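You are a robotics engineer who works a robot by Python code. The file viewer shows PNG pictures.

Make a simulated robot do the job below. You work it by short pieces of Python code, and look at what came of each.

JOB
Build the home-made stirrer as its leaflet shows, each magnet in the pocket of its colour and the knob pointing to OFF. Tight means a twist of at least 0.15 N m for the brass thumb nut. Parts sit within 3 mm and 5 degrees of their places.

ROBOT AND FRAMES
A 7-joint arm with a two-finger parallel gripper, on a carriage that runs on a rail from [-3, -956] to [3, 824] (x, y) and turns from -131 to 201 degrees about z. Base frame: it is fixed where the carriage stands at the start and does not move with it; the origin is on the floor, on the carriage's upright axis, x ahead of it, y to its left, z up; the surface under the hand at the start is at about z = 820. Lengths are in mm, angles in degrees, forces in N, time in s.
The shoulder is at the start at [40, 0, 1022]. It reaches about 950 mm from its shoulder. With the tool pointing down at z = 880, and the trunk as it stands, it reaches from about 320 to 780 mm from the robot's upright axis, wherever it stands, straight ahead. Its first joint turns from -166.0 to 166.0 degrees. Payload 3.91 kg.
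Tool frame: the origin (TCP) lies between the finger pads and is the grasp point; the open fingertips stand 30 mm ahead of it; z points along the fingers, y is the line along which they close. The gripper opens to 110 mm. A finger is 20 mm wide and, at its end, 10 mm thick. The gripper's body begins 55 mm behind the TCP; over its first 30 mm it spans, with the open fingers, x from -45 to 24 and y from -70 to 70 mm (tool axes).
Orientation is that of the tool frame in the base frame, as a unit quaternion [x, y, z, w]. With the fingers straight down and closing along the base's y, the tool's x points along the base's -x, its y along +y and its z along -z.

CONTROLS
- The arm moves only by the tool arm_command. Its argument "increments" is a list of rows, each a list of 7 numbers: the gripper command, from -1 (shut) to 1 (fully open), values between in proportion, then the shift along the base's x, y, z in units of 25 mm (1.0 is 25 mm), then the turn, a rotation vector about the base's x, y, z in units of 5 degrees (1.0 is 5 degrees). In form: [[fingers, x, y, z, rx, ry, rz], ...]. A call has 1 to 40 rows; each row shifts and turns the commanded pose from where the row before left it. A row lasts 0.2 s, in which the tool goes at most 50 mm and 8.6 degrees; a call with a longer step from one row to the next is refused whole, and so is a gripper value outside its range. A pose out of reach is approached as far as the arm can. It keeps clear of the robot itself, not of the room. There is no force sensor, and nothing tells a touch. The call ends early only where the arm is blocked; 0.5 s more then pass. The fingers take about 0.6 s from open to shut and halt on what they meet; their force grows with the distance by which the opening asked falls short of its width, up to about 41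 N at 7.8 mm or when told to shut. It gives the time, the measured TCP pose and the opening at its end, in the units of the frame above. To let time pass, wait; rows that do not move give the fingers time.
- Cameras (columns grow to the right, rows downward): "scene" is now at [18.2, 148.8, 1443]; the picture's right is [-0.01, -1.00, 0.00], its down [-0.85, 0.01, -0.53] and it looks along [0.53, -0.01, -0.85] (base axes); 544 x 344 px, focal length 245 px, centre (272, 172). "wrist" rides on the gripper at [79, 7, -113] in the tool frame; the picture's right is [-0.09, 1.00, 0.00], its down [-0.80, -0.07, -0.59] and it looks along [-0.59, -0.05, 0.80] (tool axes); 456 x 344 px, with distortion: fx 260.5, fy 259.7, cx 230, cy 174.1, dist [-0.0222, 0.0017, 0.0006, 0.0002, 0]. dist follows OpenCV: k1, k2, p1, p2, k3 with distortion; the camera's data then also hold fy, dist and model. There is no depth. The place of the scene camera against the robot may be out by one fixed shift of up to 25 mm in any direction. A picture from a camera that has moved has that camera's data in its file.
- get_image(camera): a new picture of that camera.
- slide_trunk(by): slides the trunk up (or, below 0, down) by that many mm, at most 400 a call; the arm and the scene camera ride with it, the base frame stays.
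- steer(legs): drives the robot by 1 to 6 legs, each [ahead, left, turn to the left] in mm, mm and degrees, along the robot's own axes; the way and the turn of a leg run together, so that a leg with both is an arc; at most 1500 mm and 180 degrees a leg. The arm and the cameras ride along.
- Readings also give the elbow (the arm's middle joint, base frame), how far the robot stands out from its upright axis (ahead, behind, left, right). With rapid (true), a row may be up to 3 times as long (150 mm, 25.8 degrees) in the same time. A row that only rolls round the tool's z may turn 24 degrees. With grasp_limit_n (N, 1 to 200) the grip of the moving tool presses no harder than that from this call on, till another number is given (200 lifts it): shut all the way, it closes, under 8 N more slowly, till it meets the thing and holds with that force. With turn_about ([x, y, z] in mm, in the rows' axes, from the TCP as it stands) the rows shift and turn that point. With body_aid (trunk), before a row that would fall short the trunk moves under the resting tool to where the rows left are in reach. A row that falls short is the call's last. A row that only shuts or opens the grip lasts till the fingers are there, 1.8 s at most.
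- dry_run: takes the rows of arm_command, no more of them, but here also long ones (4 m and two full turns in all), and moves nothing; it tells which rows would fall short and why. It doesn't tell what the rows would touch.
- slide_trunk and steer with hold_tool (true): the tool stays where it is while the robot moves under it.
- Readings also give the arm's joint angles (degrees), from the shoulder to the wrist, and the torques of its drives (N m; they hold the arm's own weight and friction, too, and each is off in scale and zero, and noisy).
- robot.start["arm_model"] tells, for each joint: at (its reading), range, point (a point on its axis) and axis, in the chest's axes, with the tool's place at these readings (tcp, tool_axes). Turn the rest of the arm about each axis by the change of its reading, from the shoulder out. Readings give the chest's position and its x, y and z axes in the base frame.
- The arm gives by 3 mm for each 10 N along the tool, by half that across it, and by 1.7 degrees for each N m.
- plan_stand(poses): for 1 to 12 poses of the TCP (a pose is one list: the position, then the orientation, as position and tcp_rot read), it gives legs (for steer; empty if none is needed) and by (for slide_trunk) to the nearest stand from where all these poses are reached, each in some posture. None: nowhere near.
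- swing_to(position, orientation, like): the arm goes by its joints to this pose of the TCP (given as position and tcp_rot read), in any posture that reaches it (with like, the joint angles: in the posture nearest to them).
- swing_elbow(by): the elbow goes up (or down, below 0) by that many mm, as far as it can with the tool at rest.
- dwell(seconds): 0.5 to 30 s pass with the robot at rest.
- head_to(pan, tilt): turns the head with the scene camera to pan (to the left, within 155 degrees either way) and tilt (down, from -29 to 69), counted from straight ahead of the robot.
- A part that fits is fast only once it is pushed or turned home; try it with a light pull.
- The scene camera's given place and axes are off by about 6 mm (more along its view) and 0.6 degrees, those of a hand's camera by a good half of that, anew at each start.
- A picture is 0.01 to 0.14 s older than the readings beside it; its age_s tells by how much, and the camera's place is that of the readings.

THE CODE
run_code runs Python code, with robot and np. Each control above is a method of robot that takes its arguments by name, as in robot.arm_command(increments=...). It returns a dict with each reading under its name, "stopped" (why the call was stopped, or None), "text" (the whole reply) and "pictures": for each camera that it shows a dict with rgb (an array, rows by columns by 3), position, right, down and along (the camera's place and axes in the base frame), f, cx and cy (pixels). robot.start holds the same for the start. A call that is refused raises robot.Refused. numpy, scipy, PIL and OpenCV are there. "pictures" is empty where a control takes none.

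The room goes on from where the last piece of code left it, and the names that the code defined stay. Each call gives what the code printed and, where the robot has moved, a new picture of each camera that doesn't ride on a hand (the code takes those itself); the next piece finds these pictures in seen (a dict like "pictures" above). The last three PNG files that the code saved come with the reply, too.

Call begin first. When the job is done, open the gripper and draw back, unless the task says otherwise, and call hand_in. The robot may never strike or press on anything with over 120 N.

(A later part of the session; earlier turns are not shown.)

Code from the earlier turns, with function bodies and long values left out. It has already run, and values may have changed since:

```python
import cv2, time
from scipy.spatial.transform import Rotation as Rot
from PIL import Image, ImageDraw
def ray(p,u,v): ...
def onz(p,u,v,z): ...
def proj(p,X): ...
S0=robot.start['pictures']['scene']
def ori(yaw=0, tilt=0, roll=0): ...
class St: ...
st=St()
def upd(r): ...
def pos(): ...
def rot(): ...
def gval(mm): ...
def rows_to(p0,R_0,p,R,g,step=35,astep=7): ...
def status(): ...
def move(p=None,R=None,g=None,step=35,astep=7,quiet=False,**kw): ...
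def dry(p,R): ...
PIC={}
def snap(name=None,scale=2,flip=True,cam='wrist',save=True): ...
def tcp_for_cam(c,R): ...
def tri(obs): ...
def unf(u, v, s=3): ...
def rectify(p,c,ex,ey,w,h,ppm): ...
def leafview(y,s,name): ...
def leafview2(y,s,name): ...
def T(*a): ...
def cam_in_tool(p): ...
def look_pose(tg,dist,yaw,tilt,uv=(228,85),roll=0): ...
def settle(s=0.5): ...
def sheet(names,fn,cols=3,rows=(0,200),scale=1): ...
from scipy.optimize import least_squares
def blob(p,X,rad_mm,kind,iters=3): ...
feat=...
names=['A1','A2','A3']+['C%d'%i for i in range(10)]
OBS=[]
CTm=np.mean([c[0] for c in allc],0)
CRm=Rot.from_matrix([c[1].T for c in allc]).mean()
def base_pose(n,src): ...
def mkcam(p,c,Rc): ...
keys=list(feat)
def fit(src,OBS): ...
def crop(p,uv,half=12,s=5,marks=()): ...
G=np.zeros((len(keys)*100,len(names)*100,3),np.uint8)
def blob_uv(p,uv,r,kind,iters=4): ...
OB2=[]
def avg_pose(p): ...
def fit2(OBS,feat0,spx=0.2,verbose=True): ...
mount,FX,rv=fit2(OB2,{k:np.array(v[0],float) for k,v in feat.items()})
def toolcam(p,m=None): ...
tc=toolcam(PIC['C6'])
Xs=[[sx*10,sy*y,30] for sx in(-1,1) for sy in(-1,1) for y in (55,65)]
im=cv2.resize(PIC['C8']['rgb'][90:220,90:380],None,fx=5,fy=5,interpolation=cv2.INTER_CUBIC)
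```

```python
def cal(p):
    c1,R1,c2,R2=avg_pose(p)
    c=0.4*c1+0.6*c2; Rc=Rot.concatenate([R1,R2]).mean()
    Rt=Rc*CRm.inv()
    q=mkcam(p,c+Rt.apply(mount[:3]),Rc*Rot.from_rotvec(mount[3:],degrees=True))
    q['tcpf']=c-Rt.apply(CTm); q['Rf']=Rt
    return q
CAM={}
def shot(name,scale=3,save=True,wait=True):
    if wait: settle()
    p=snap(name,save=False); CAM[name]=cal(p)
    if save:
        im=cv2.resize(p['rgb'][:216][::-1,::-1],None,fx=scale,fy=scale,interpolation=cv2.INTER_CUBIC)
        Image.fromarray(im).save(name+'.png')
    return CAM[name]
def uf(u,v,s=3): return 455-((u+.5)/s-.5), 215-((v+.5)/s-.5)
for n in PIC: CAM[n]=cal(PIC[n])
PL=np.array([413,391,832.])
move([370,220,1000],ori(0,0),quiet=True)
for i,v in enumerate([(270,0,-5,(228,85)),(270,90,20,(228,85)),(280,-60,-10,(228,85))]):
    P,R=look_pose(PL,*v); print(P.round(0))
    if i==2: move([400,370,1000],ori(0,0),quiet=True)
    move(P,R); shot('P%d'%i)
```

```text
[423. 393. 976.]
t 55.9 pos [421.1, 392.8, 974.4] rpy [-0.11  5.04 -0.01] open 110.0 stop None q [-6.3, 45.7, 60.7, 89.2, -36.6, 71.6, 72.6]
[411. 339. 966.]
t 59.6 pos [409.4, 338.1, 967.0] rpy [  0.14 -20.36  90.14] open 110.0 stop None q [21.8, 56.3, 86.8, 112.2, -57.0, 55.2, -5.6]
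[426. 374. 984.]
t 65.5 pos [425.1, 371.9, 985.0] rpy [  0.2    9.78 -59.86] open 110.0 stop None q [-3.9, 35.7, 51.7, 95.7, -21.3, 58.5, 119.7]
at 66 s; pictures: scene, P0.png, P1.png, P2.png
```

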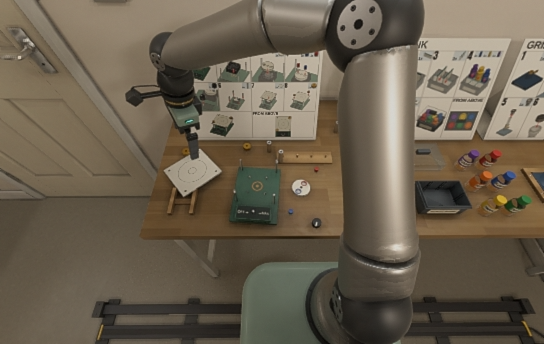

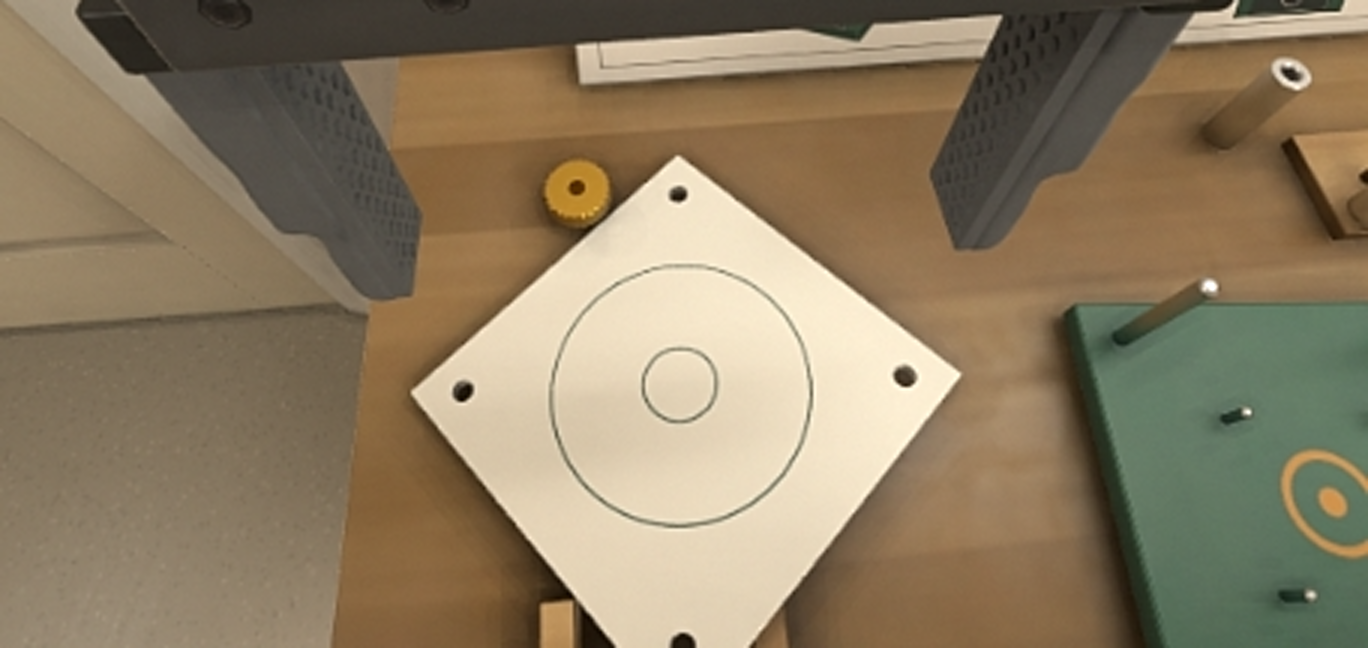

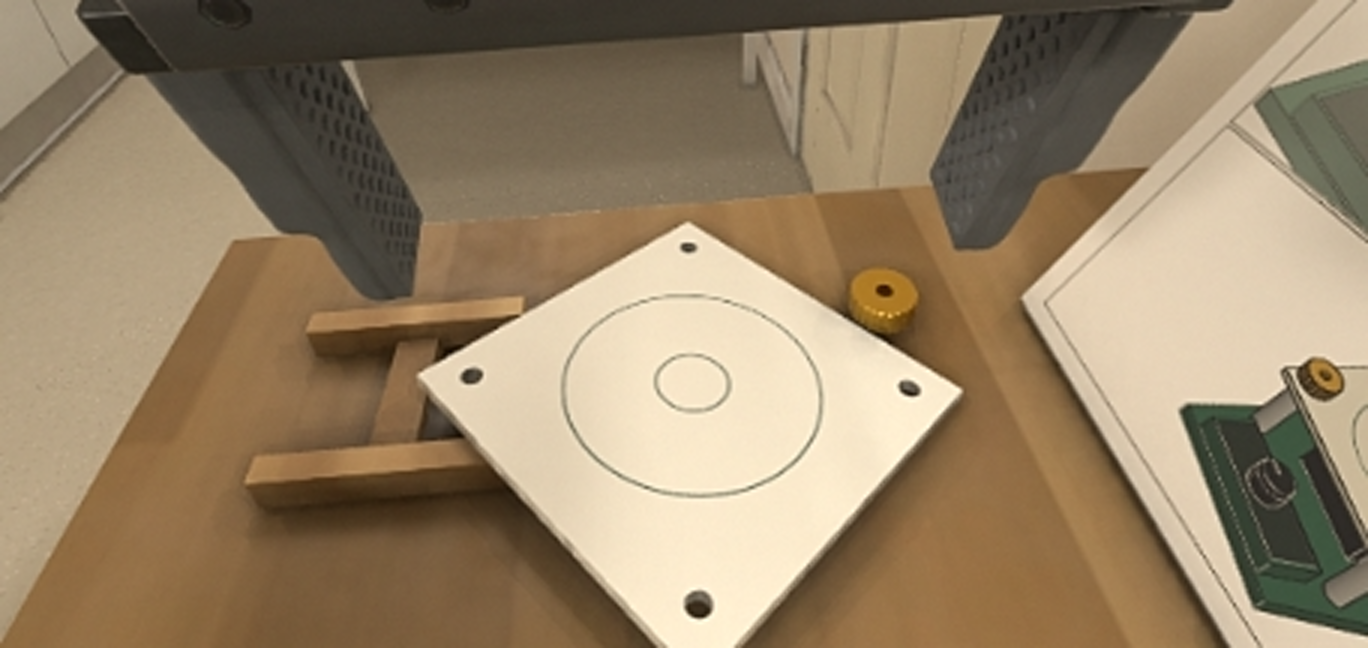

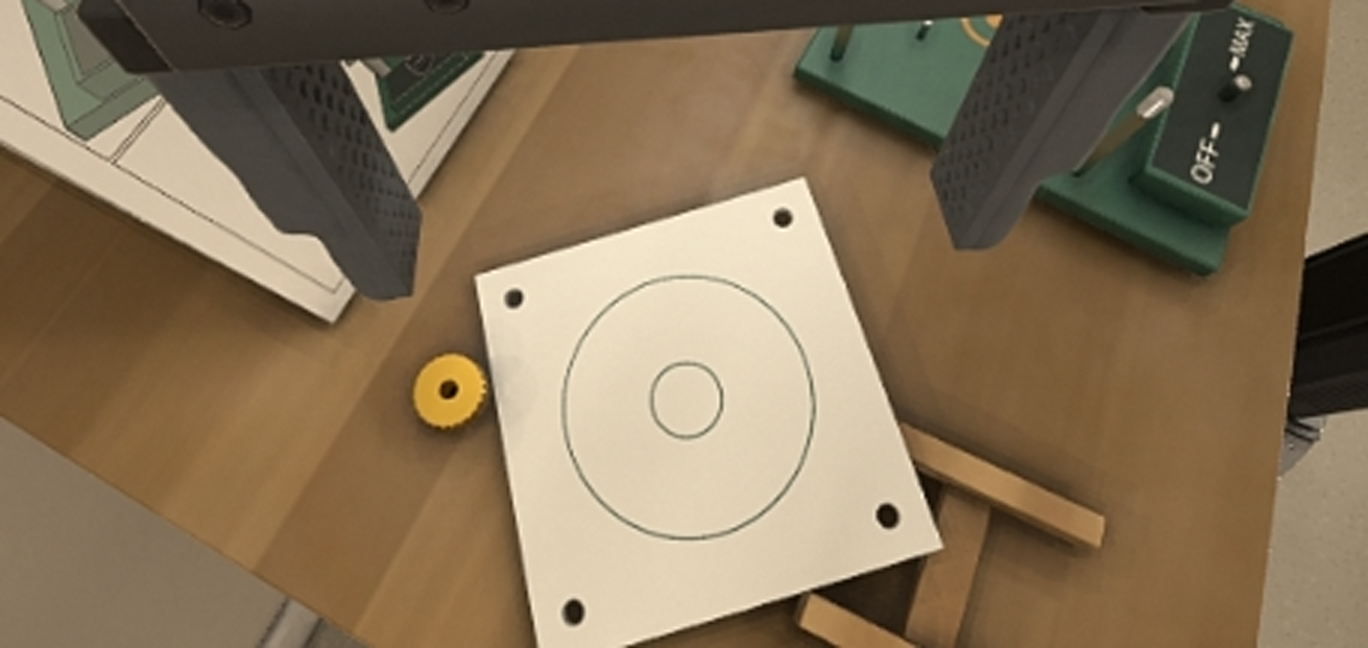

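```python
def TT(*a):
    return tri([(CAM[n],*(uf(u,v) if n not in ('A1','A2','A3','T0') else unf(u,v))) for n,u,v in a])
F={'cB':[('P0',679,154),('P1',963,392),('P2',475,274)],
'cR':[('P0',962,374),('P2',805,177),('A1',826,611)],
'cL':[('P0',411,392),('P1',688,221)],
'cF':[('P1',418,374),('P2',942,548),('A1',579,873)],
'hB':[('P0',678,194),('P1',909,388),('P2',514,298)],
'hR':[('P0',905,376),('P1',698,604),('P2',783,217)],
'hL':[('P0',463,391),('P1',688,247),('P2',573,611)],
'hF':[('P1',471,376),('P2',888,516),('A1',580,817)],
'c':[('P0',680,385),('P1',693,382),('P2',687,400)],
'nut1':[('P0',577,187),('P1',884,291),('P2',449,389)],
'railRfront_in':[('P1',252,457),('P2',1102,547),('A1',649,1012)],
'railRfront_out':[('P1',246,484),('P2',1104,520),('A1',677,1010)],
'railLback_in':[('P1',523,313),('P2',810,595),('P0',574,601)],
}
FF={}
for k,v in F.items():
    X,e=TT(*v); FF[k]=X; print(k,X.round(1),e)
H=np.array([FF[k] for k in ['cB','cR','cF','cL']]); print(np.linalg.norm(H-np.roll(H,1,0),axis=1))
H=np.array([FF[k] for k in ['hB','hR','hF','hL']]); print(np.linalg.norm(H-np.roll(H,1,0),axis=1))
H=np.array([FF[k] for k in ['cB','cR','cF','cL','hB','hR','hF','hL','c']]); nn=np.linalg.svd(H-H.mean(0))[2][2]; print(nn,np.degrees(np.arccos(abs(nn[2]))))
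```

```text
cB [504.  383.5 824. ] [0.24, 0.14, 0.36]
cR [405.8 299.1 836.6] [0.36, 0.33, 0.68]
cL [419.9 483.1 823.9] [0.63, 0.63]
cF [322.5 399.  840.1] [0.66, 0.62, 1.0]
hB [485.4 385.6 826.1] [0.51, 0.21, 0.34]
hR [406.9 318.9 838.9] [0.69, 0.44, 0.31]
hL [418.4 464.7 825.8] [0.78, 0.38, 0.53]
hF [340.3 397.5 838.8] [0.24, 0.44, 0.56]
c [412.6 391.9 832. ] [0.88, 0.86, 0.12]
nut1 [487.9 423.5 833.3] [0.26, 0.09, 0.22]
railRfront_in [274.8 377.5 834.4] [0.08, 0.57, 0.56]
railRfront_out [275.  368.8 833.1] [0.62, 0.66, 0.96]
railLback_in [353.8 428.6 833.4] [0.75, 0.17, 0.92]
[130.32862189 130.04806048 130.12099095 129.71650454]
[103.66479461 103.85627088 102.99917473 103.83662695]
[-0.09345245 -0.06928511 -0.99321006] 6.680620403437178
at 66 s; pictures: none, as the robot has not moved
```

```python
FAN=np.array([478,-112,845.])
move([420,250,1010],ori(0,0),quiet=True)
for i,v in enumerate([(270,0,0,(228,70)),(220,-40,-15,(228,85)),(220,40,-10,(228,85))]):
    P,R=look_pose(FAN,*v); print(P.round(0))
    move(P,R); shot('F%d'%i)
```

```text
[ 488. -111.  993.]
t 70.9 pos [487.8, -114.6, 992.5] rpy [ 0.23 -0.34  0.11] open 110.0 stop None q [69.0, 36.6, 73.6, 108.7, -38.8, 65.1, 19.3]
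[ 506. -135.  935.]
t 73.3 pos [504.8, -137.0, 934.9] rpy [  0.27  14.77 -39.83] open 110.0 stop None q [57.6, 44.3, 56.8, 97.6, -29.0, 71.0, 47.6]
[500. -93. 938.]
t 76.6 pos [498.6, -97.9, 938.2] rpy [-0.14  9.7  39.91] open 110.0 stop None q [58.4, 47.6, 71.4, 106.4, -51.9, 75.0, -7.6]
at 77 s; pictures: scene, F0.png, F1.png, F2.png
```

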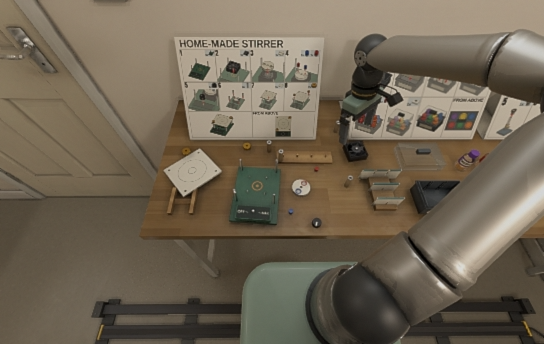

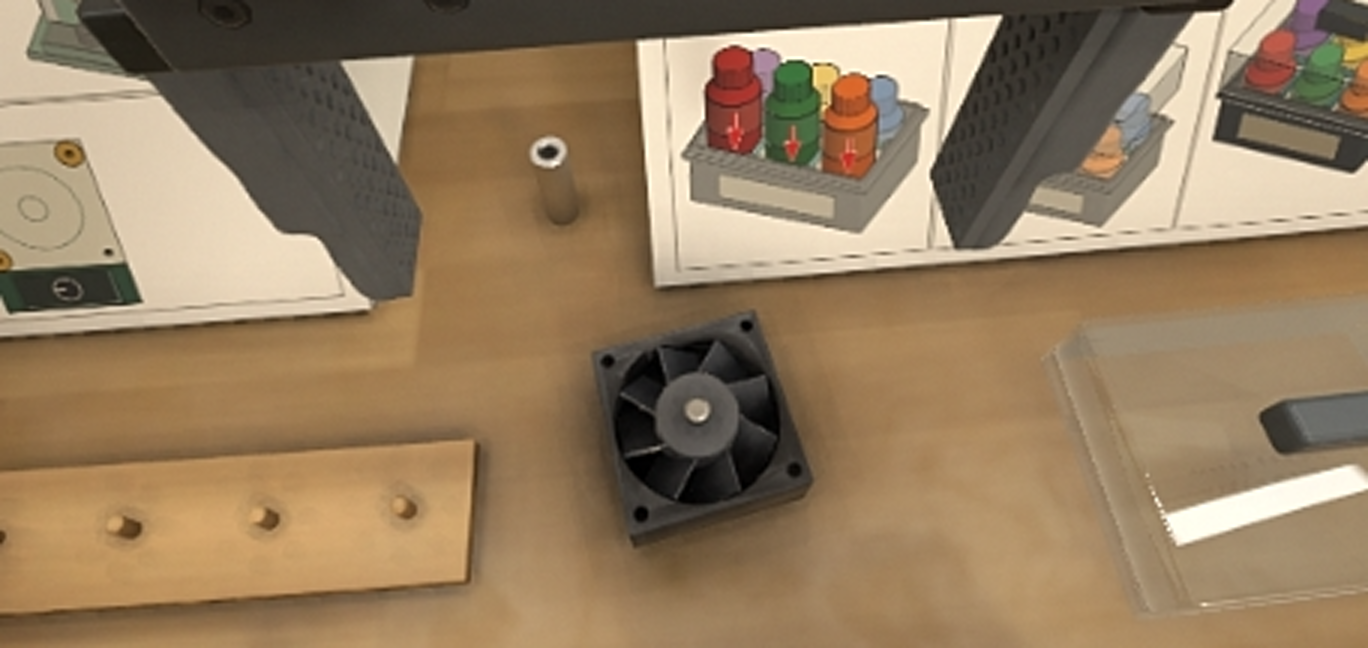

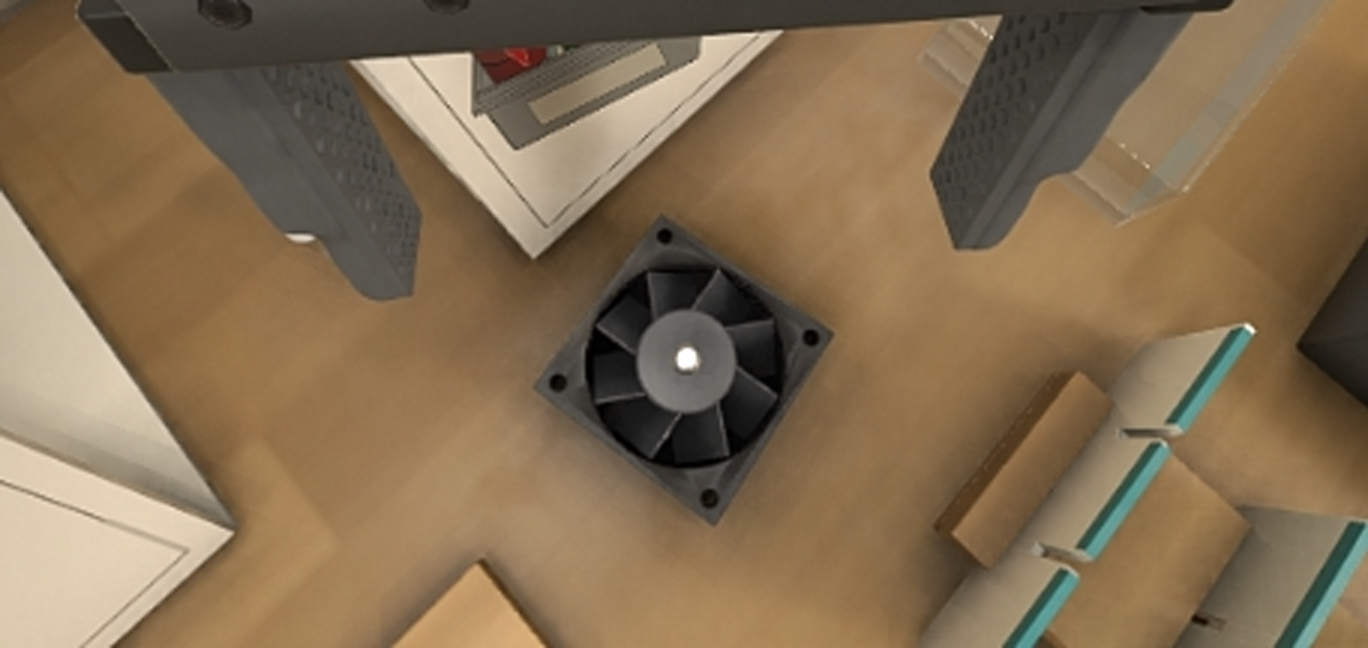

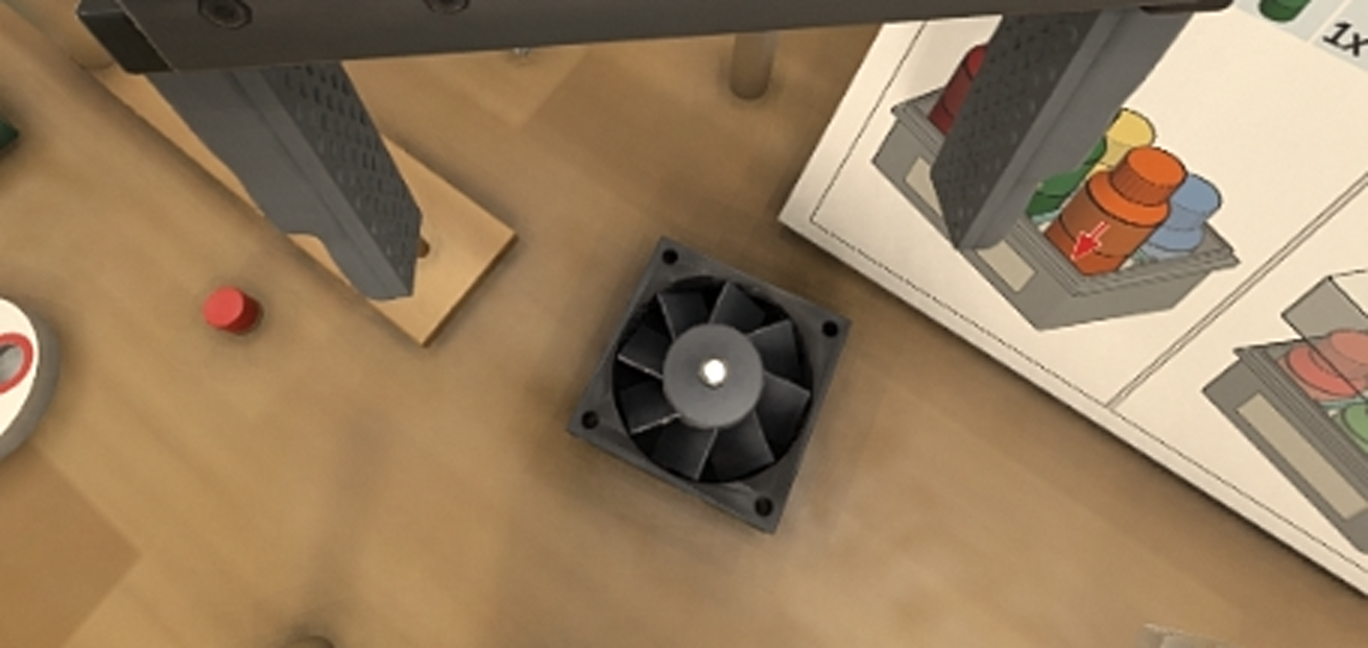

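```python
def RT(obs,r=4,kind='dark'):
    return tri([(CAM[n],*blob_uv(CAM[n],uf(u,v),r,kind)) for n,u,v in obs])
FH={}
for k,v in {'BL':[('F0',608,360),('F1',557,383),('F2',670,257)],'BR':[('F0',747,325),('F1',665,235),('F2',830,329)],'FR':[('F0',795,469),('F1',811,337),('F2',763,507)],'FL':[('F0',641,514),('F1',709,498),('F2',590,420)]}.items():
    X,e=RT(v); FH[k]=X; print(k,X.round(2),e)
print('shaft',RT([('F0',697,409),('F1',687,358),('F2',714,371)],7,'bright'))
H=np.array(list(FH.values())); print(H.mean(0),np.linalg.norm(H-np.roll(H,1,0),axis=1))
print('corner',TT(('F0',591,353),('F1',534,386),('F2',664,236)), TT(('F0',755,310),('F1',661,213),('F2',852,320)))
print('sp3',tri([(CAM['F0'],*uf(548,151)),(CAM['L1'],*unf(1112,864)),(CAM['L0'],*unf(1324,886))]))
print('leaf corners',TT(('F0',655,288),('F1',534,260),('F2',779,218)),TT(('F0',372,309),('F1',235,533)))
def raw(rows,**kw):
    r=upd(robot.arm_command(increments=[[float(x) for x in a] for a in rows],**kw)); return r
def fanpos():
    p=snap(save=False); c=CAM['F2']
    uv=[blob_uv(p,uf(u,v),4.5,'dark',8) for u,v in [(670,257),(830,329),(763,507),(590,420)]]
    return np.mean([onz(c,*a,H[:,2].mean()) for a in uv],0)
f0=fanpos(); p0=pos()
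for d in [(0,0,0),(0,0,0),(0.5,0,0),(0.5,0,0),(0,0.5,0),(0,0.5,0),(-0.5,0,0),(-0.5,-1,0),(0,0,0)]:
    raw([[st.g,*(np.array(d)/25),0,0,0]]); t1=st.r['time']; settle()
    print(d,'read',(pos()-p0).round(2),'seen',(f0-fanpos()).round(2)[:2],t1)
```

```text
BL [503.61 -90.13 846.95] [0.77, 0.54, 0.8]
BR [ 511.46 -138.59  848.34] [0.65, 0.37, 0.71]
FR [ 463.1  -146.93  848.16] [0.77, 0.4, 0.77]
FL [454.91 -98.25 847.23] [0.74, 0.45, 0.56]
shaft (array([ 483.21812015, -118.71097015,  851.26827284]), [0.7, 0.52, 0.84])
[ 483.2685591  -118.47681842  847.66974421] [49.37958748 49.11039942 49.07374177 49.38073558]
corner (array([507.84778583, -84.68807923, 845.10253487]), [1.08, 0.83, 1.21]) (array([ 516.88938939, -142.49405168,  848.59948854]), [0.75, 0.42, 0.81])
sp3 (array([581.25269743, -71.02458171, 863.70649135]), [0.07, 0.5, 0.44])
leaf corners (array([ 538.34319216, -108.29087333,  827.72792484]), [0.9, 0.81, 1.46]) (array([ 5.37858596e+02, -3.59479464e-01,  8.30138765e+02]), [0.45, 0.45])
(0, 0, 0) read [0. 0. 0.] seen [-0.01  0.02] 77.3
(0, 0, 0) read [0. 0. 0.] seen [-0.01 -0.  ] 78.1
(0.5, 0, 0) read [ 0.5  2.3 -0.6] seen [0.94 0.9 ] 79.0
(0.5, 0, 0) read [ 0.9  3.  -0.6] seen [1.98 0.95] 80.0
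(0, 0.5, 0) read [ 0.9  3.  -0.5] seen [1.98 0.93] 80.8
(0, 0.5, 0) read [0.9 2.9 0.9] seen [1.98 1.9 ] 81.7
(-0.5, 0, 0) read [0.9 2.9 0.9] seen [2.  1.9] 82.5
(-0.5, -1, 0) read [-0.2  1.7 -0.9] seen [0.78 0.82] 83.5
(0, 0, 0) read [-0.2  1.7 -0.9] seen [0.81 0.89] 84.3
at 85 s; pictures: scene
```

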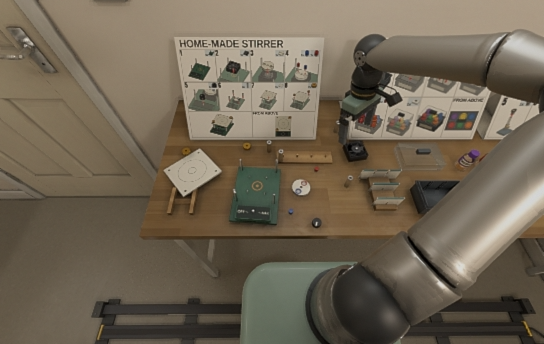

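```python
st.cp=st.cp+np.array([0,0,0.])
# refined cameras of calibration views
for n in rv:
    d=rv[n][:6]*np.repeat([.5,.12],3); p=PIC[n]
    P=p['tcp']+d[:3]; R=Rot.from_rotvec(d[3:],degrees=True)*p['R']
    CAM[n]=mkcam(p,P+R.apply(CTm+mount[:3]),R*CRm*Rot.from_rotvec(mount[3:],degrees=True))
BY=-5.18; BO=np.array([357.2,193.0,0]); RB=Rot.from_euler('z',BY,degrees=True)
def B(x,y,z): return BO+RB.apply([x,y,0])+[0,0,z]
def toB(X): return RB.inv().apply(np.array(X)-BO)
def circ(c,r,n=40,R=None):
    a=np.linspace(0,2*np.pi,n+1); P=np.stack([r*np.cos(a),r*np.sin(a),0*a],1)
    if R is not None: P=R.apply(P)
    return P+np.array(c,float)
def view(cam,curves=(),box=None,s=4,flip=True,gamma=1.0,dots=()):
    if box is None: box=(0,0,456,216)
    x0,y0,x1,y1=box
    M=np.array([[s,0,(.5-x0)*s-.5],[0,s,(.5-y0)*s-.5]],float)
    im=cv2.warpAffine(cam['rgb'],M,(int((x1-x0)*s),int((y1-y0)*s)),flags=cv2.INTER_CUBIC)
    if gamma!=1: im=(255*(im/255.)**gamma).astype(np.uint8)
    cols=[(255,0,255),(0,255,255),(255,255,0),(0,255,0)]
    for cv in curves:
        col=cols[0]
        if isinstance(cv,tuple): cv,ci=cv; col=cols[ci]
        uv=proj(cam,cv)@M[:,:2].T+M[:,2]
        cv2.polylines(im,[np.round(uv*16).astype(np.int32)],False,col,1,cv2.LINE_AA,4)
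    for d in dots:
        uv=np.array(d)@M[:,:2].T+M[:,2]; cv2.circle(im,(int(round(uv[0])),int(round(uv[1]))),1,(255,0,0),-1)
    return np.ascontiguousarray(im[::-1,::-1]) if flip else im
def around(cam,X,w,h=None):
    u,v=np.round(proj(cam,X)[0]); h=h or w
    return (u-w//2,v-h//2,u-w//2+w,v-h//2+h)
def save(im,fn): Image.fromarray(im).save(fn)
def grid(ims,cols):
    ims=list(ims)
    while len(ims)%cols: ims.append(np.zeros_like(ims[0]))
    return np.vstack([np.hstack(ims[i:i+cols]) for i in range(0,len(ims),cols)])
rods={'FL':(-52,52,896),'FR':(-52,-52,884),'BL':(52,52,884),'BR':(52,-52,896),'K':(-89.5,0,858)}
ims=[]
for k,(x,y,z) in rods.items():
    for n in ['C3','C4','C9','A1']:
        cvs=[circ(B(x,y,834.2),3),circ(B(x,y,z),3)]
        ims.append(view(CAM[n],cvs,around(CAM[n],B(x,y,(z+834)/2),68,50),s=5))
save(grid(ims,4),'rods.png')
```

```text
at 85 s; pictures: rods.png
```

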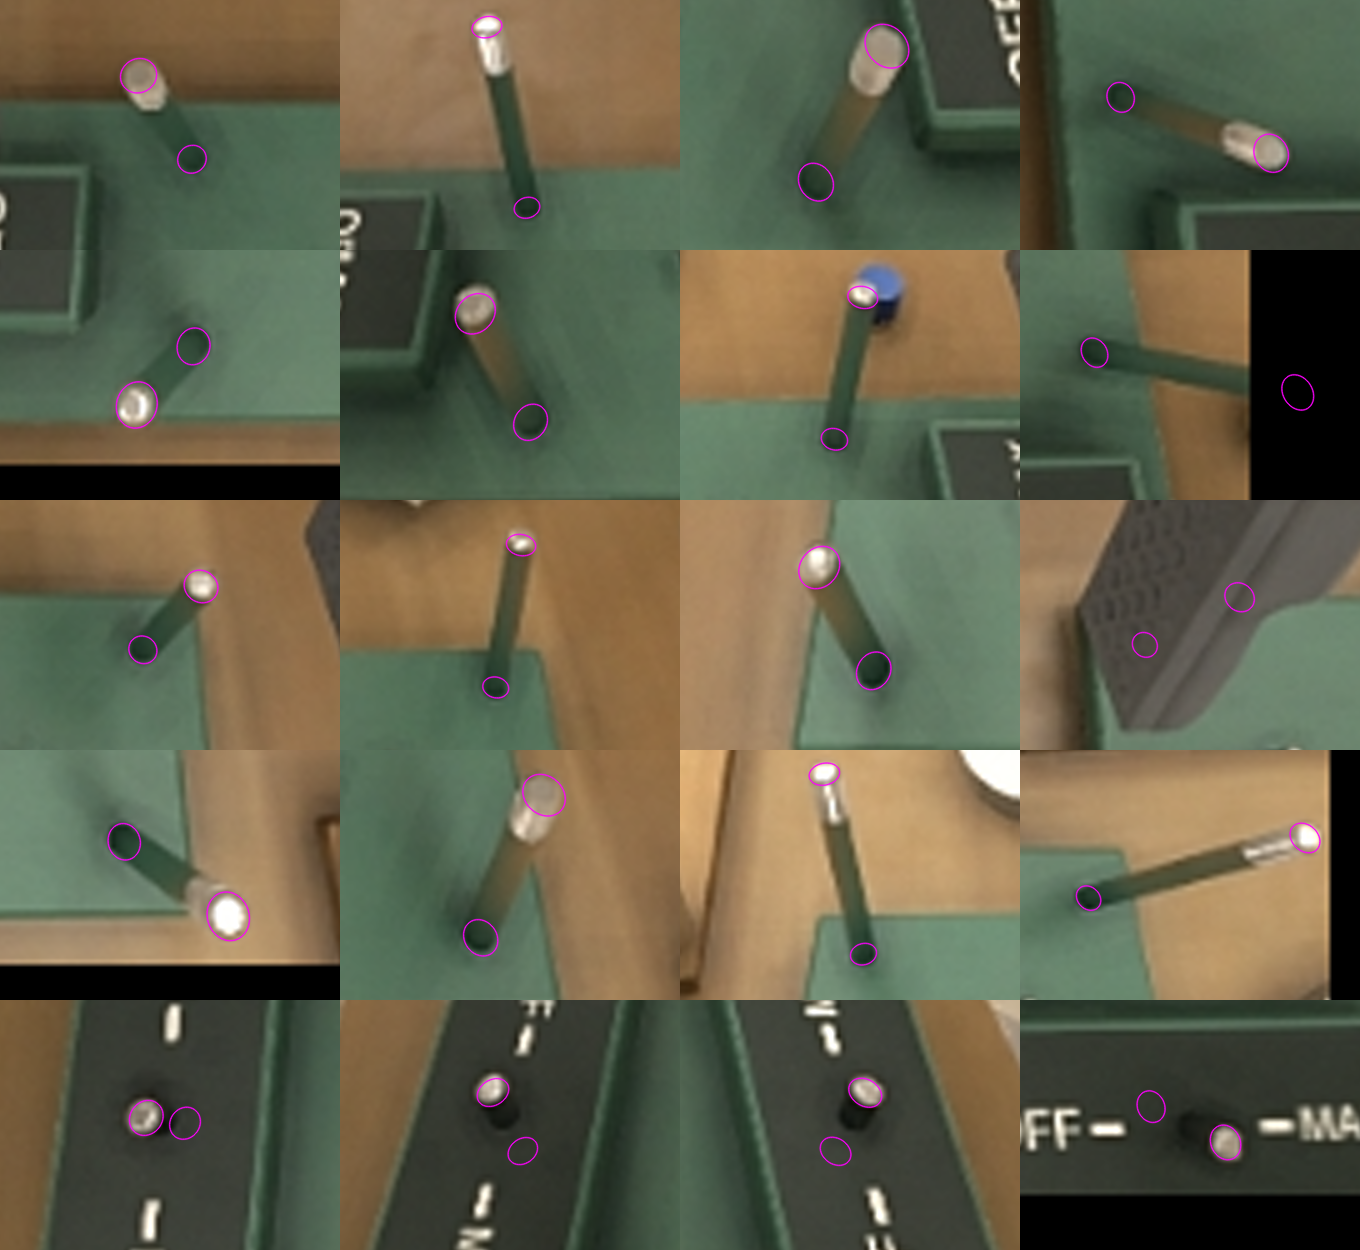

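```python
def sync(w=1.0,c=None):
    c=c or cal(snap(save=False))
    st.cp=st.cp+(c['tcpf']-st.cp)*w
    return c
def goto(P,R=None,g=None,tol=1.2,n=2,**kw):
    P=np.array(P,float)
    move(P,R,g,quiet=True,**kw)
    for i in range(n):
        c=cal(snap(save=False)); e=c['tcpf']-P
        if np.linalg.norm(e)<tol: break
        sync(0.8,c); move(P,quiet=True,**kw)
    c=cal(snap(save=False))
    print('at',c['tcpf'].round(1),'err',(c['tcpf']-P).round(1),'rerr',(c['Rf']*st.cR.inv()).as_rotvec(degrees=True).round(2),'open',st.r['opening'],'q',st.r['joint angles'])
goto([483.5,-118.3,905],ori(9.5,0),g=84)
c=shot('F3')
def fanmodel(c,yaw,ztop,R=None):
    Rz=Rot.from_euler('z',yaw,degrees=True)
    return np.array([Rz.apply([a,b,0])+[c[0],c[1],ztop] for a,b in [(25,25),(25,-25),(-25,-25),(-25,25)]])
Hm=fanmodel([483.5,-118.3],9.5,845.5)
uvs=[blob_uv(c,uv,5,'dark',6) for uv in proj(c,Hm)]
s=least_squares(lambda x:(proj(c,fanmodel(x[:2],x[2],x[3]))-uvs).ravel(),[483.5,-118.3,9.5,845])
print(s.x.round(2),s.fun.round(2))
save(view(c,[circ(h,2.5) for h in fanmodel(s.x[:2],s.x[2],s.x[3])],s=3,dots=uvs),'F3.png')
```

```text
at [ 483.9 -118.4  904.8] err [ 0.4 -0.1 -0.2] rerr [-0.08  0.08 -0.05] open 83.9 q [65.1, 44.6, 67.4, 113.8, -50.1, 57.9, 17.5]
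[ 485.73 -122.61    5.19  835.15] [-5.3  -6.84  3.97  7.61 -2.34 -4.58  3.48  3.91]
at 88 s; pictures: scene, F3.png
```

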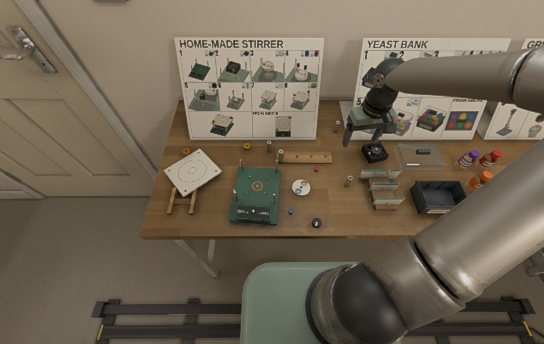

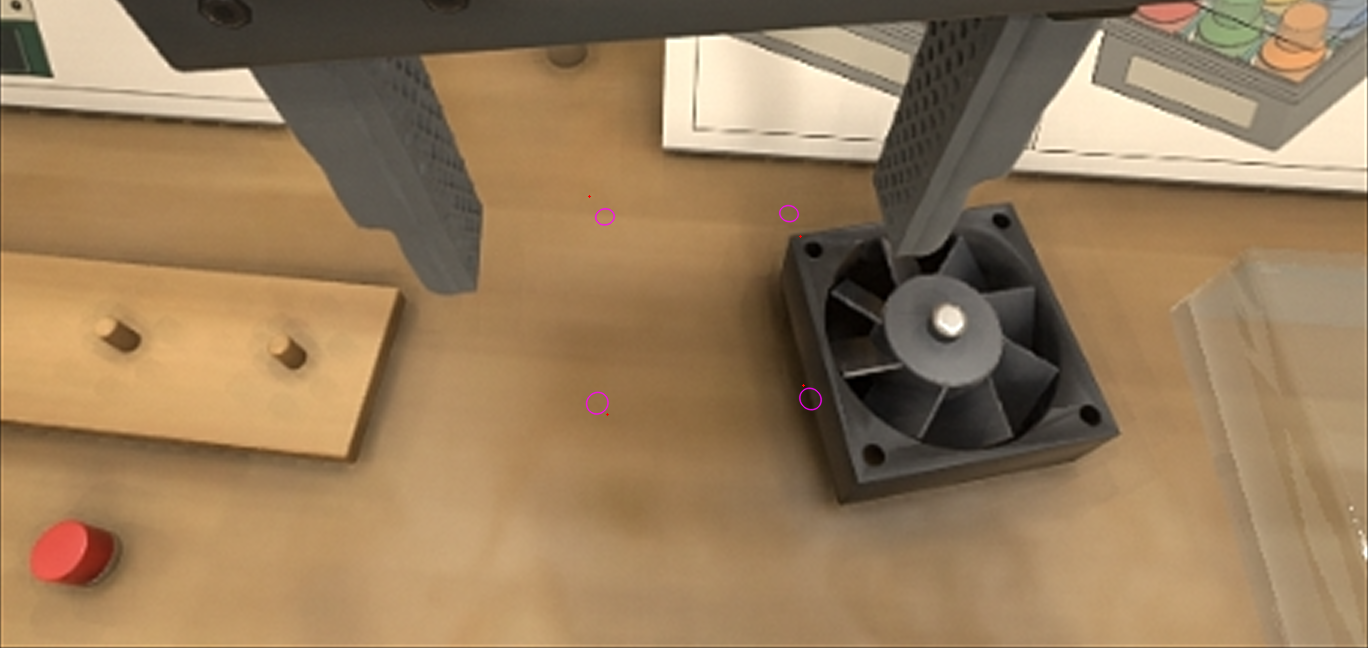

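```python
uvs=[blob_uv(c,uf(u,v),5,'dark',6) for u,v in [(814,249),(1002,219),(1090,414),(874,455)]]
s=least_squares(lambda x:(proj(c,fanmodel(x[:2],x[2],x[3]))-uvs).ravel(),[483.5,-180,9.5,845])
print(s.x.round(2),s.fun.round(2)); fanp=s.x
a=cv2.resize(S0['rgb'][100:250,130:470],None,fx=4,fy=4,interpolation=cv2.INTER_CUBIC)
b=cv2.resize(seen['scene']['rgb'][100:250,130:470],None,fx=4,fy=4,interpolation=cv2.INTER_CUBIC)
save(np.vstack([a,b]),'cmp.png')
print(onz(c,*uf(1172,312),822),onz(c,*uf(1260,640),822),onz(c,*uf(66,553),832))
```

```text
[ 479.56 -180.64   13.38  843.11] [-0.13  0.03  0.1   0.05 -0.02 -0.02  0.05 -0.04]
[ 496.78685778 -249.81678297  822.        ] [ 421.47096556 -247.12912544  822.        ] [418.19098634  11.31749624 832.        ]
at 88 s; pictures: cmp.png
```

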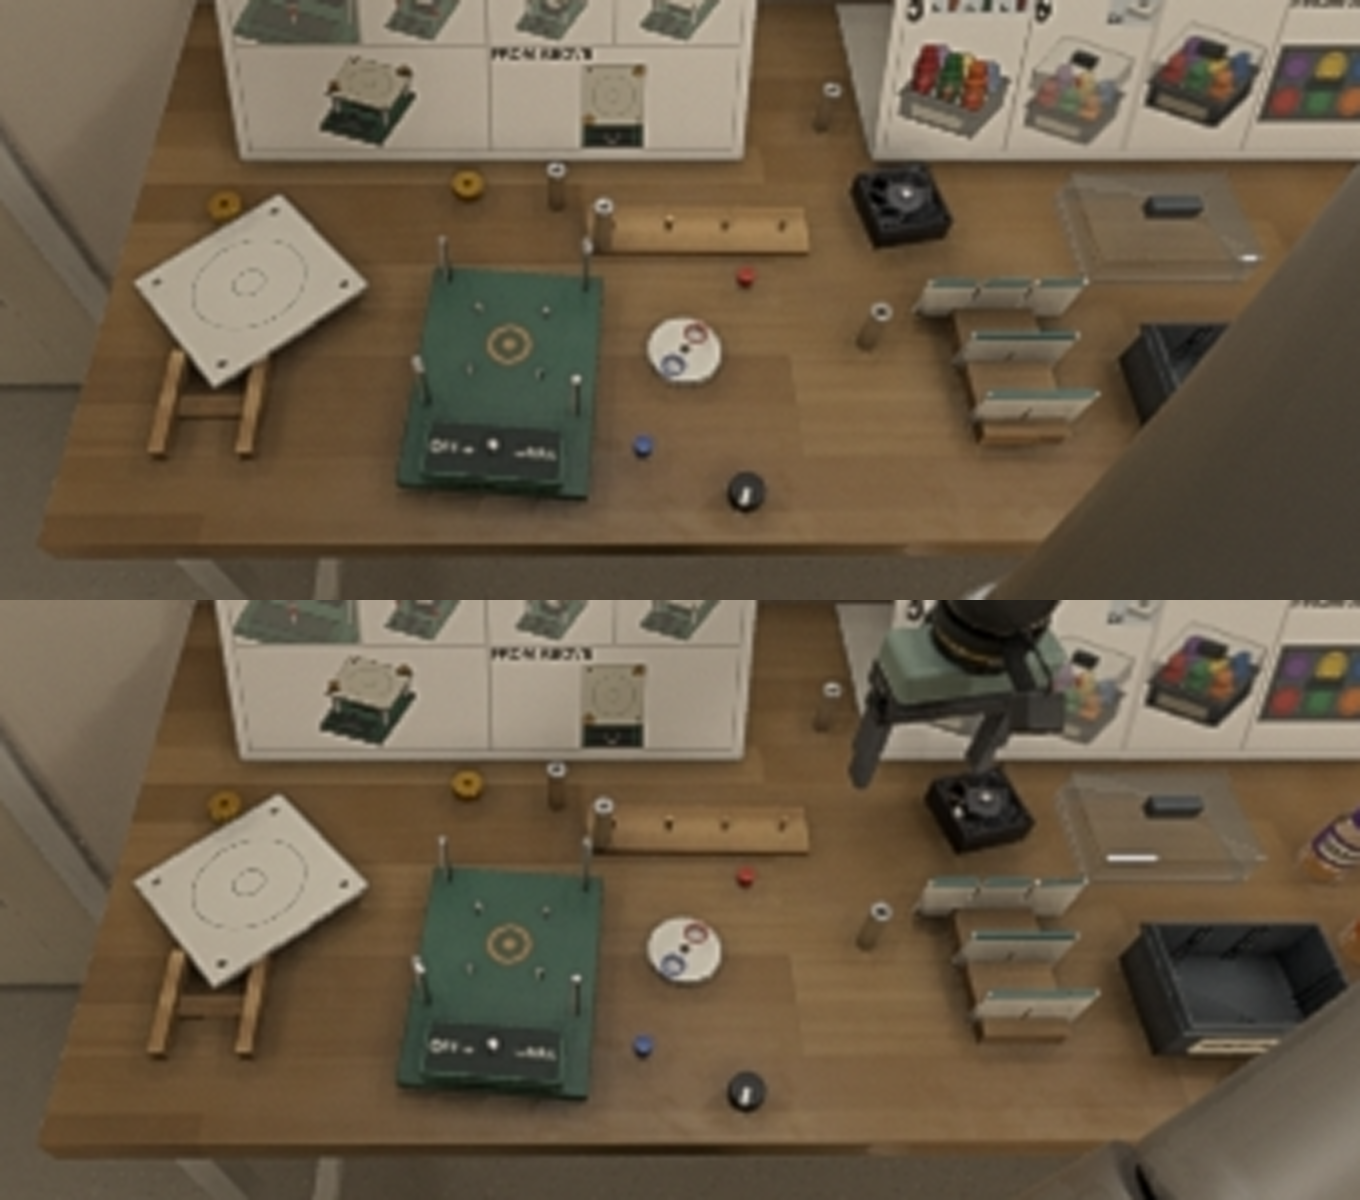

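```python
goto([479,-180.5,905],ori(13.4,0),g=78)
c=shot('F4')
def fitfan(c,x0):
    uvs=[blob_uv(c,uv,5,'dark',6) for uv in proj(c,fanmodel(x0[:2],x0[2],x0[3]))]
    s=least_squares(lambda x:(proj(c,fanmodel(x[:2],x[2],x[3]))-uvs).ravel(),x0)
    print('fan',s.x.round(2),np.abs(s.fun).max().round(2)); return s.x,uvs
fanp,uvs=fitfan(c,fanp)
save(view(c,[circ(h,2.5) for h in fanmodel(fanp[:2],fanp[2],fanp[3])],s=3,dots=uvs),'F4.png')
```

```text
at [ 478.7 -179.9  904.4] err [-0.3  0.6 -0.6] rerr [ 0.11 -0.41 -0.1 ] open 78.1 q [71.7, 46.9, 67.6, 111.1, -51.4, 59.3, 6.2]
fan [ 479.05 -179.93   13.48  843.5 ] 0.27
at 89 s; pictures: scene, F4.png
```

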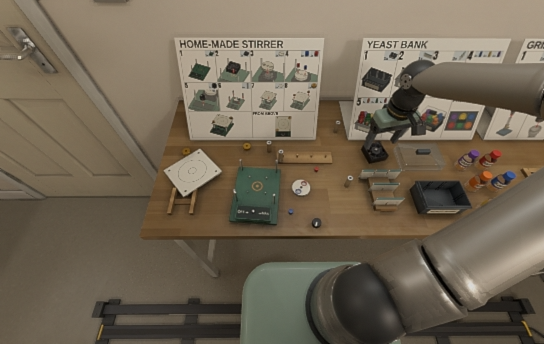

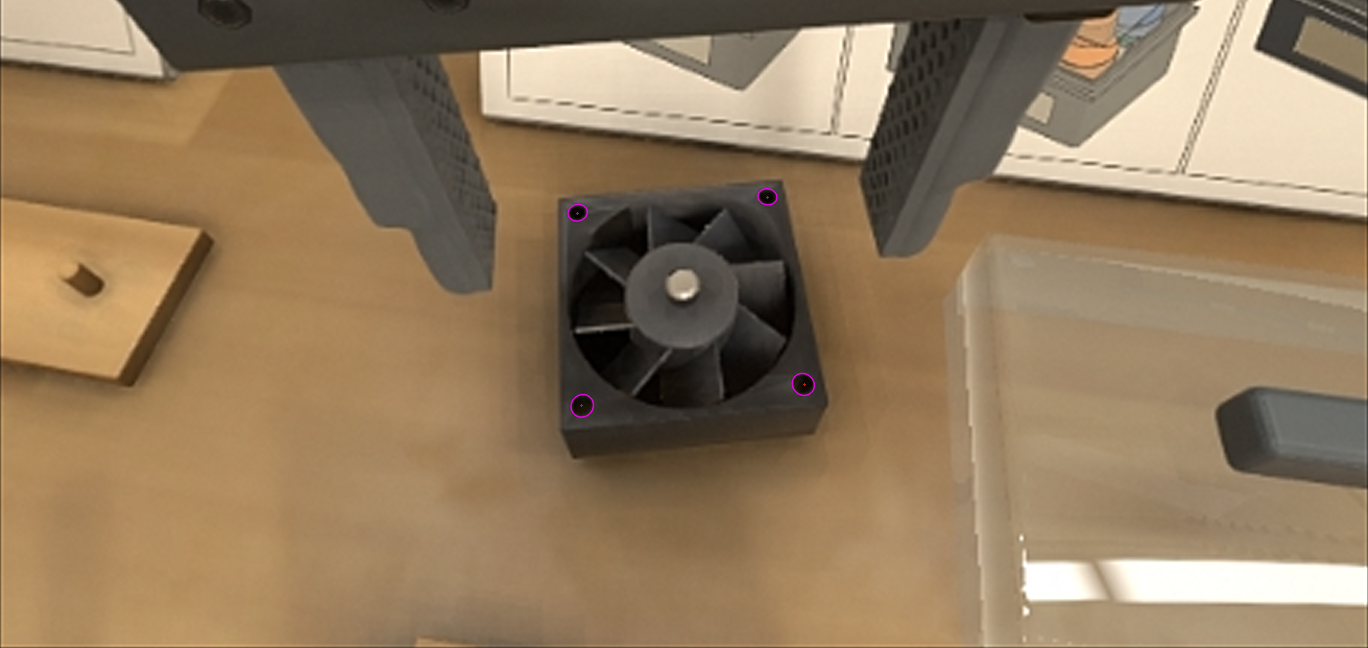

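```python
goto([479.1,-180,856],ori(13.45,0),step=15)
c=shot('F5',save=False); f2,uvs=fitfan(c,fanp)
assert np.linalg.norm(f2[:2]-fanp[:2])<3
def grip(g,force=None,n=1):
    st.g=gval(g)
    kw={} if force is None else dict(grasp_limit_n=force)
    r=raw([[st.g,0,0,0,0,0,0]]*n,**kw); print('opening',r['opening'],r['stopped']); return r
grip(0,30)
c=shot('F6',save=False); f3,uvs=fitfan(c,f2)
print(c['tcpf'])
move(st.cp+[0,0,40],step=15)
c=shot('F7',save=False)
TC=toolcam(c)
def tool_pts(x,local): return Rot.from_rotvec(x[3:6],degrees=True).apply(local)+x[:3]
FL4=np.array([[25,25,0],[25,-25,0],[-25,-25,0],[-25,25,0.]])
x0=np.array([0,0,12.5,0,0,0]); uvs=[blob_uv(c,uv,6,'dark',6) for uv in proj(TC,tool_pts(x0,FL4))]
s=least_squares(lambda x:np.r_[(proj(TC,tool_pts(x,FL4))-uvs).ravel()/0.15,x[3:]/0.4],x0); print(s.x.round(2),s.fun.round(2)); fan_t=s.x
save(view(TC,[circ(h,2.5) for h in tool_pts(fan_t,FL4)]+[tool_pts(fan_t,np.array([[30,30,z],[30,-30,z],[-30,-30,z],[-30,30,z],[30,30,z]])) for z in (0,25)],s=3,dots=uvs,gamma=0.7),'F7.png')
```

```text
at [ 479.5 -179.5  856.3] err [0.4 0.5 0.3] rerr [-0.03 -0.32 -0.14] open 78.1 q [68.5, 50.5, 62.6, 112.4, -56.7, 54.9, 9.9]
fan [ 479.03 -180.63   13.7   843.94] 0.16
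opening 59.1 None
fan [ 478.87 -179.91   13.35  844.02] 0.21
[ 479.25395432 -179.66406578  856.19147723]
t 94.2 pos [478.0, -181.0, 894.9] rpy [-0.04 -0.34 13.33] open 59.1 stop None q [71.3, 47.9, 67.0, 111.4, -52.9, 58.7, 7.4]
[ 7.000e-02 -7.000e-02  1.262e+01 -1.000e-02  3.400e-01  4.000e-02] [-0.21  0.33 -0.05 -0.72  0.48  0.64 -0.16 -0.17 -0.02  0.85  0.09]
at 95 s; pictures: scene, F7.png
```

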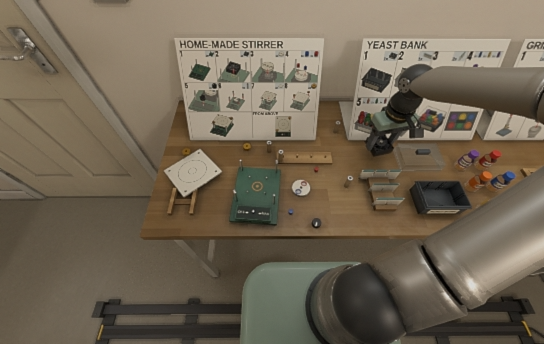

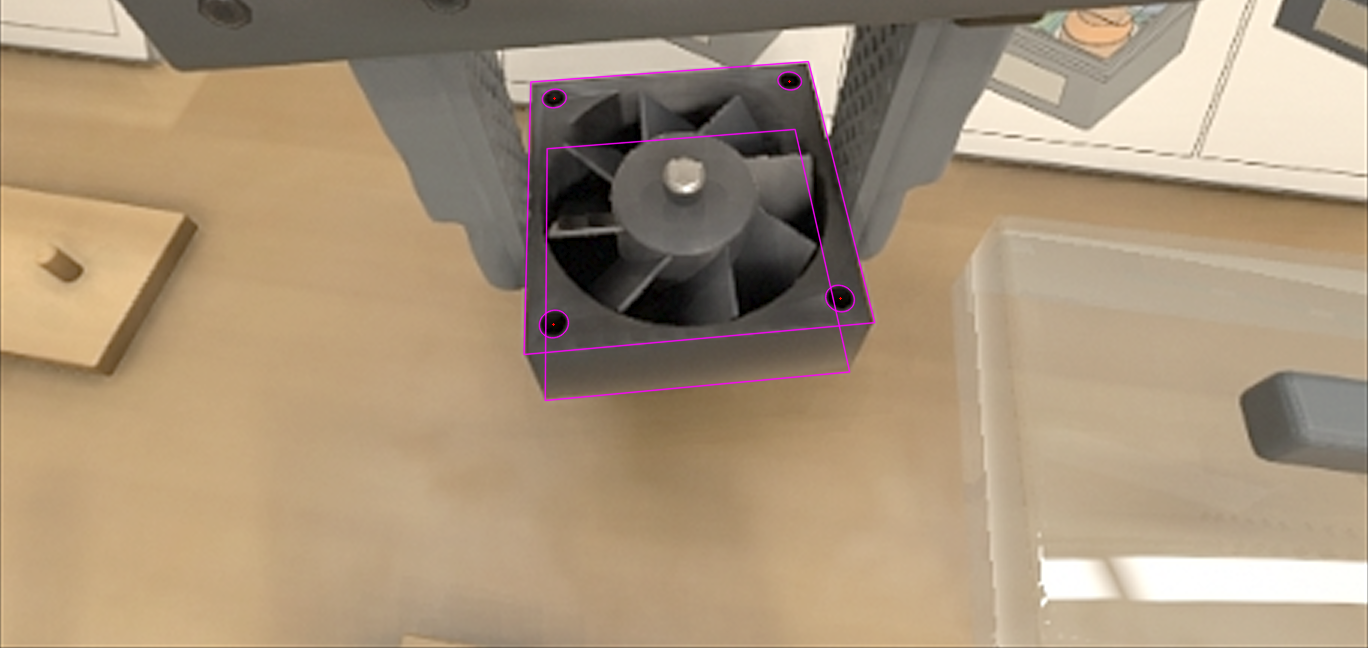

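```python
move([479,-180,975],quiet=True)
move([357.2,193,975],ori(BY,0))
c=shot('B0',save=False)
def rect(x0,x1,y0,y1,z): return np.array([B(x,y,z) for x,y in [(x0,y0),(x1,y0),(x1,y1),(x0,y1),(x0,y0)]])
ZB=834.2
def basecurves():
    cv=[circ(B(x,y,z),3) for k,(x,y,z) in rods.items()]+[circ(B(x,y,ZB),3) for k,(x,y,z) in rods.items() if k!='K']
    cv+=[circ(B(a,b,845.4),1.8) for a in(-25,25) for b in (-25,25)]+[rect(-113,65,-65,65,ZB),circ(B(0,0,ZB),15)]
    return cv
save(view(c,basecurves(),s=3),'B0.png')
goto([357.2,193,912],step=15)
c=shot('B1',save=False)
save(view(c,basecurves(),s=3),'B1.png')
```

```text
t 98.6 pos [358.0, 190.3, 976.9] rpy [ 0.13 -0.34 -5.27] open 59.1 stop None q [36.6, 20.7, 77.6, 126.3, -26.2, 51.8, 62.2]
at [356.4 193.1 911.2] err [-0.8  0.1 -0.8] rerr [ 0.08 -0.34  0.01] open 59.1 q [24.5, 26.9, 65.2, 130.1, -36.7, 43.9, 71.4]
at 101 s; pictures: scene, B0.png, B1.png
```

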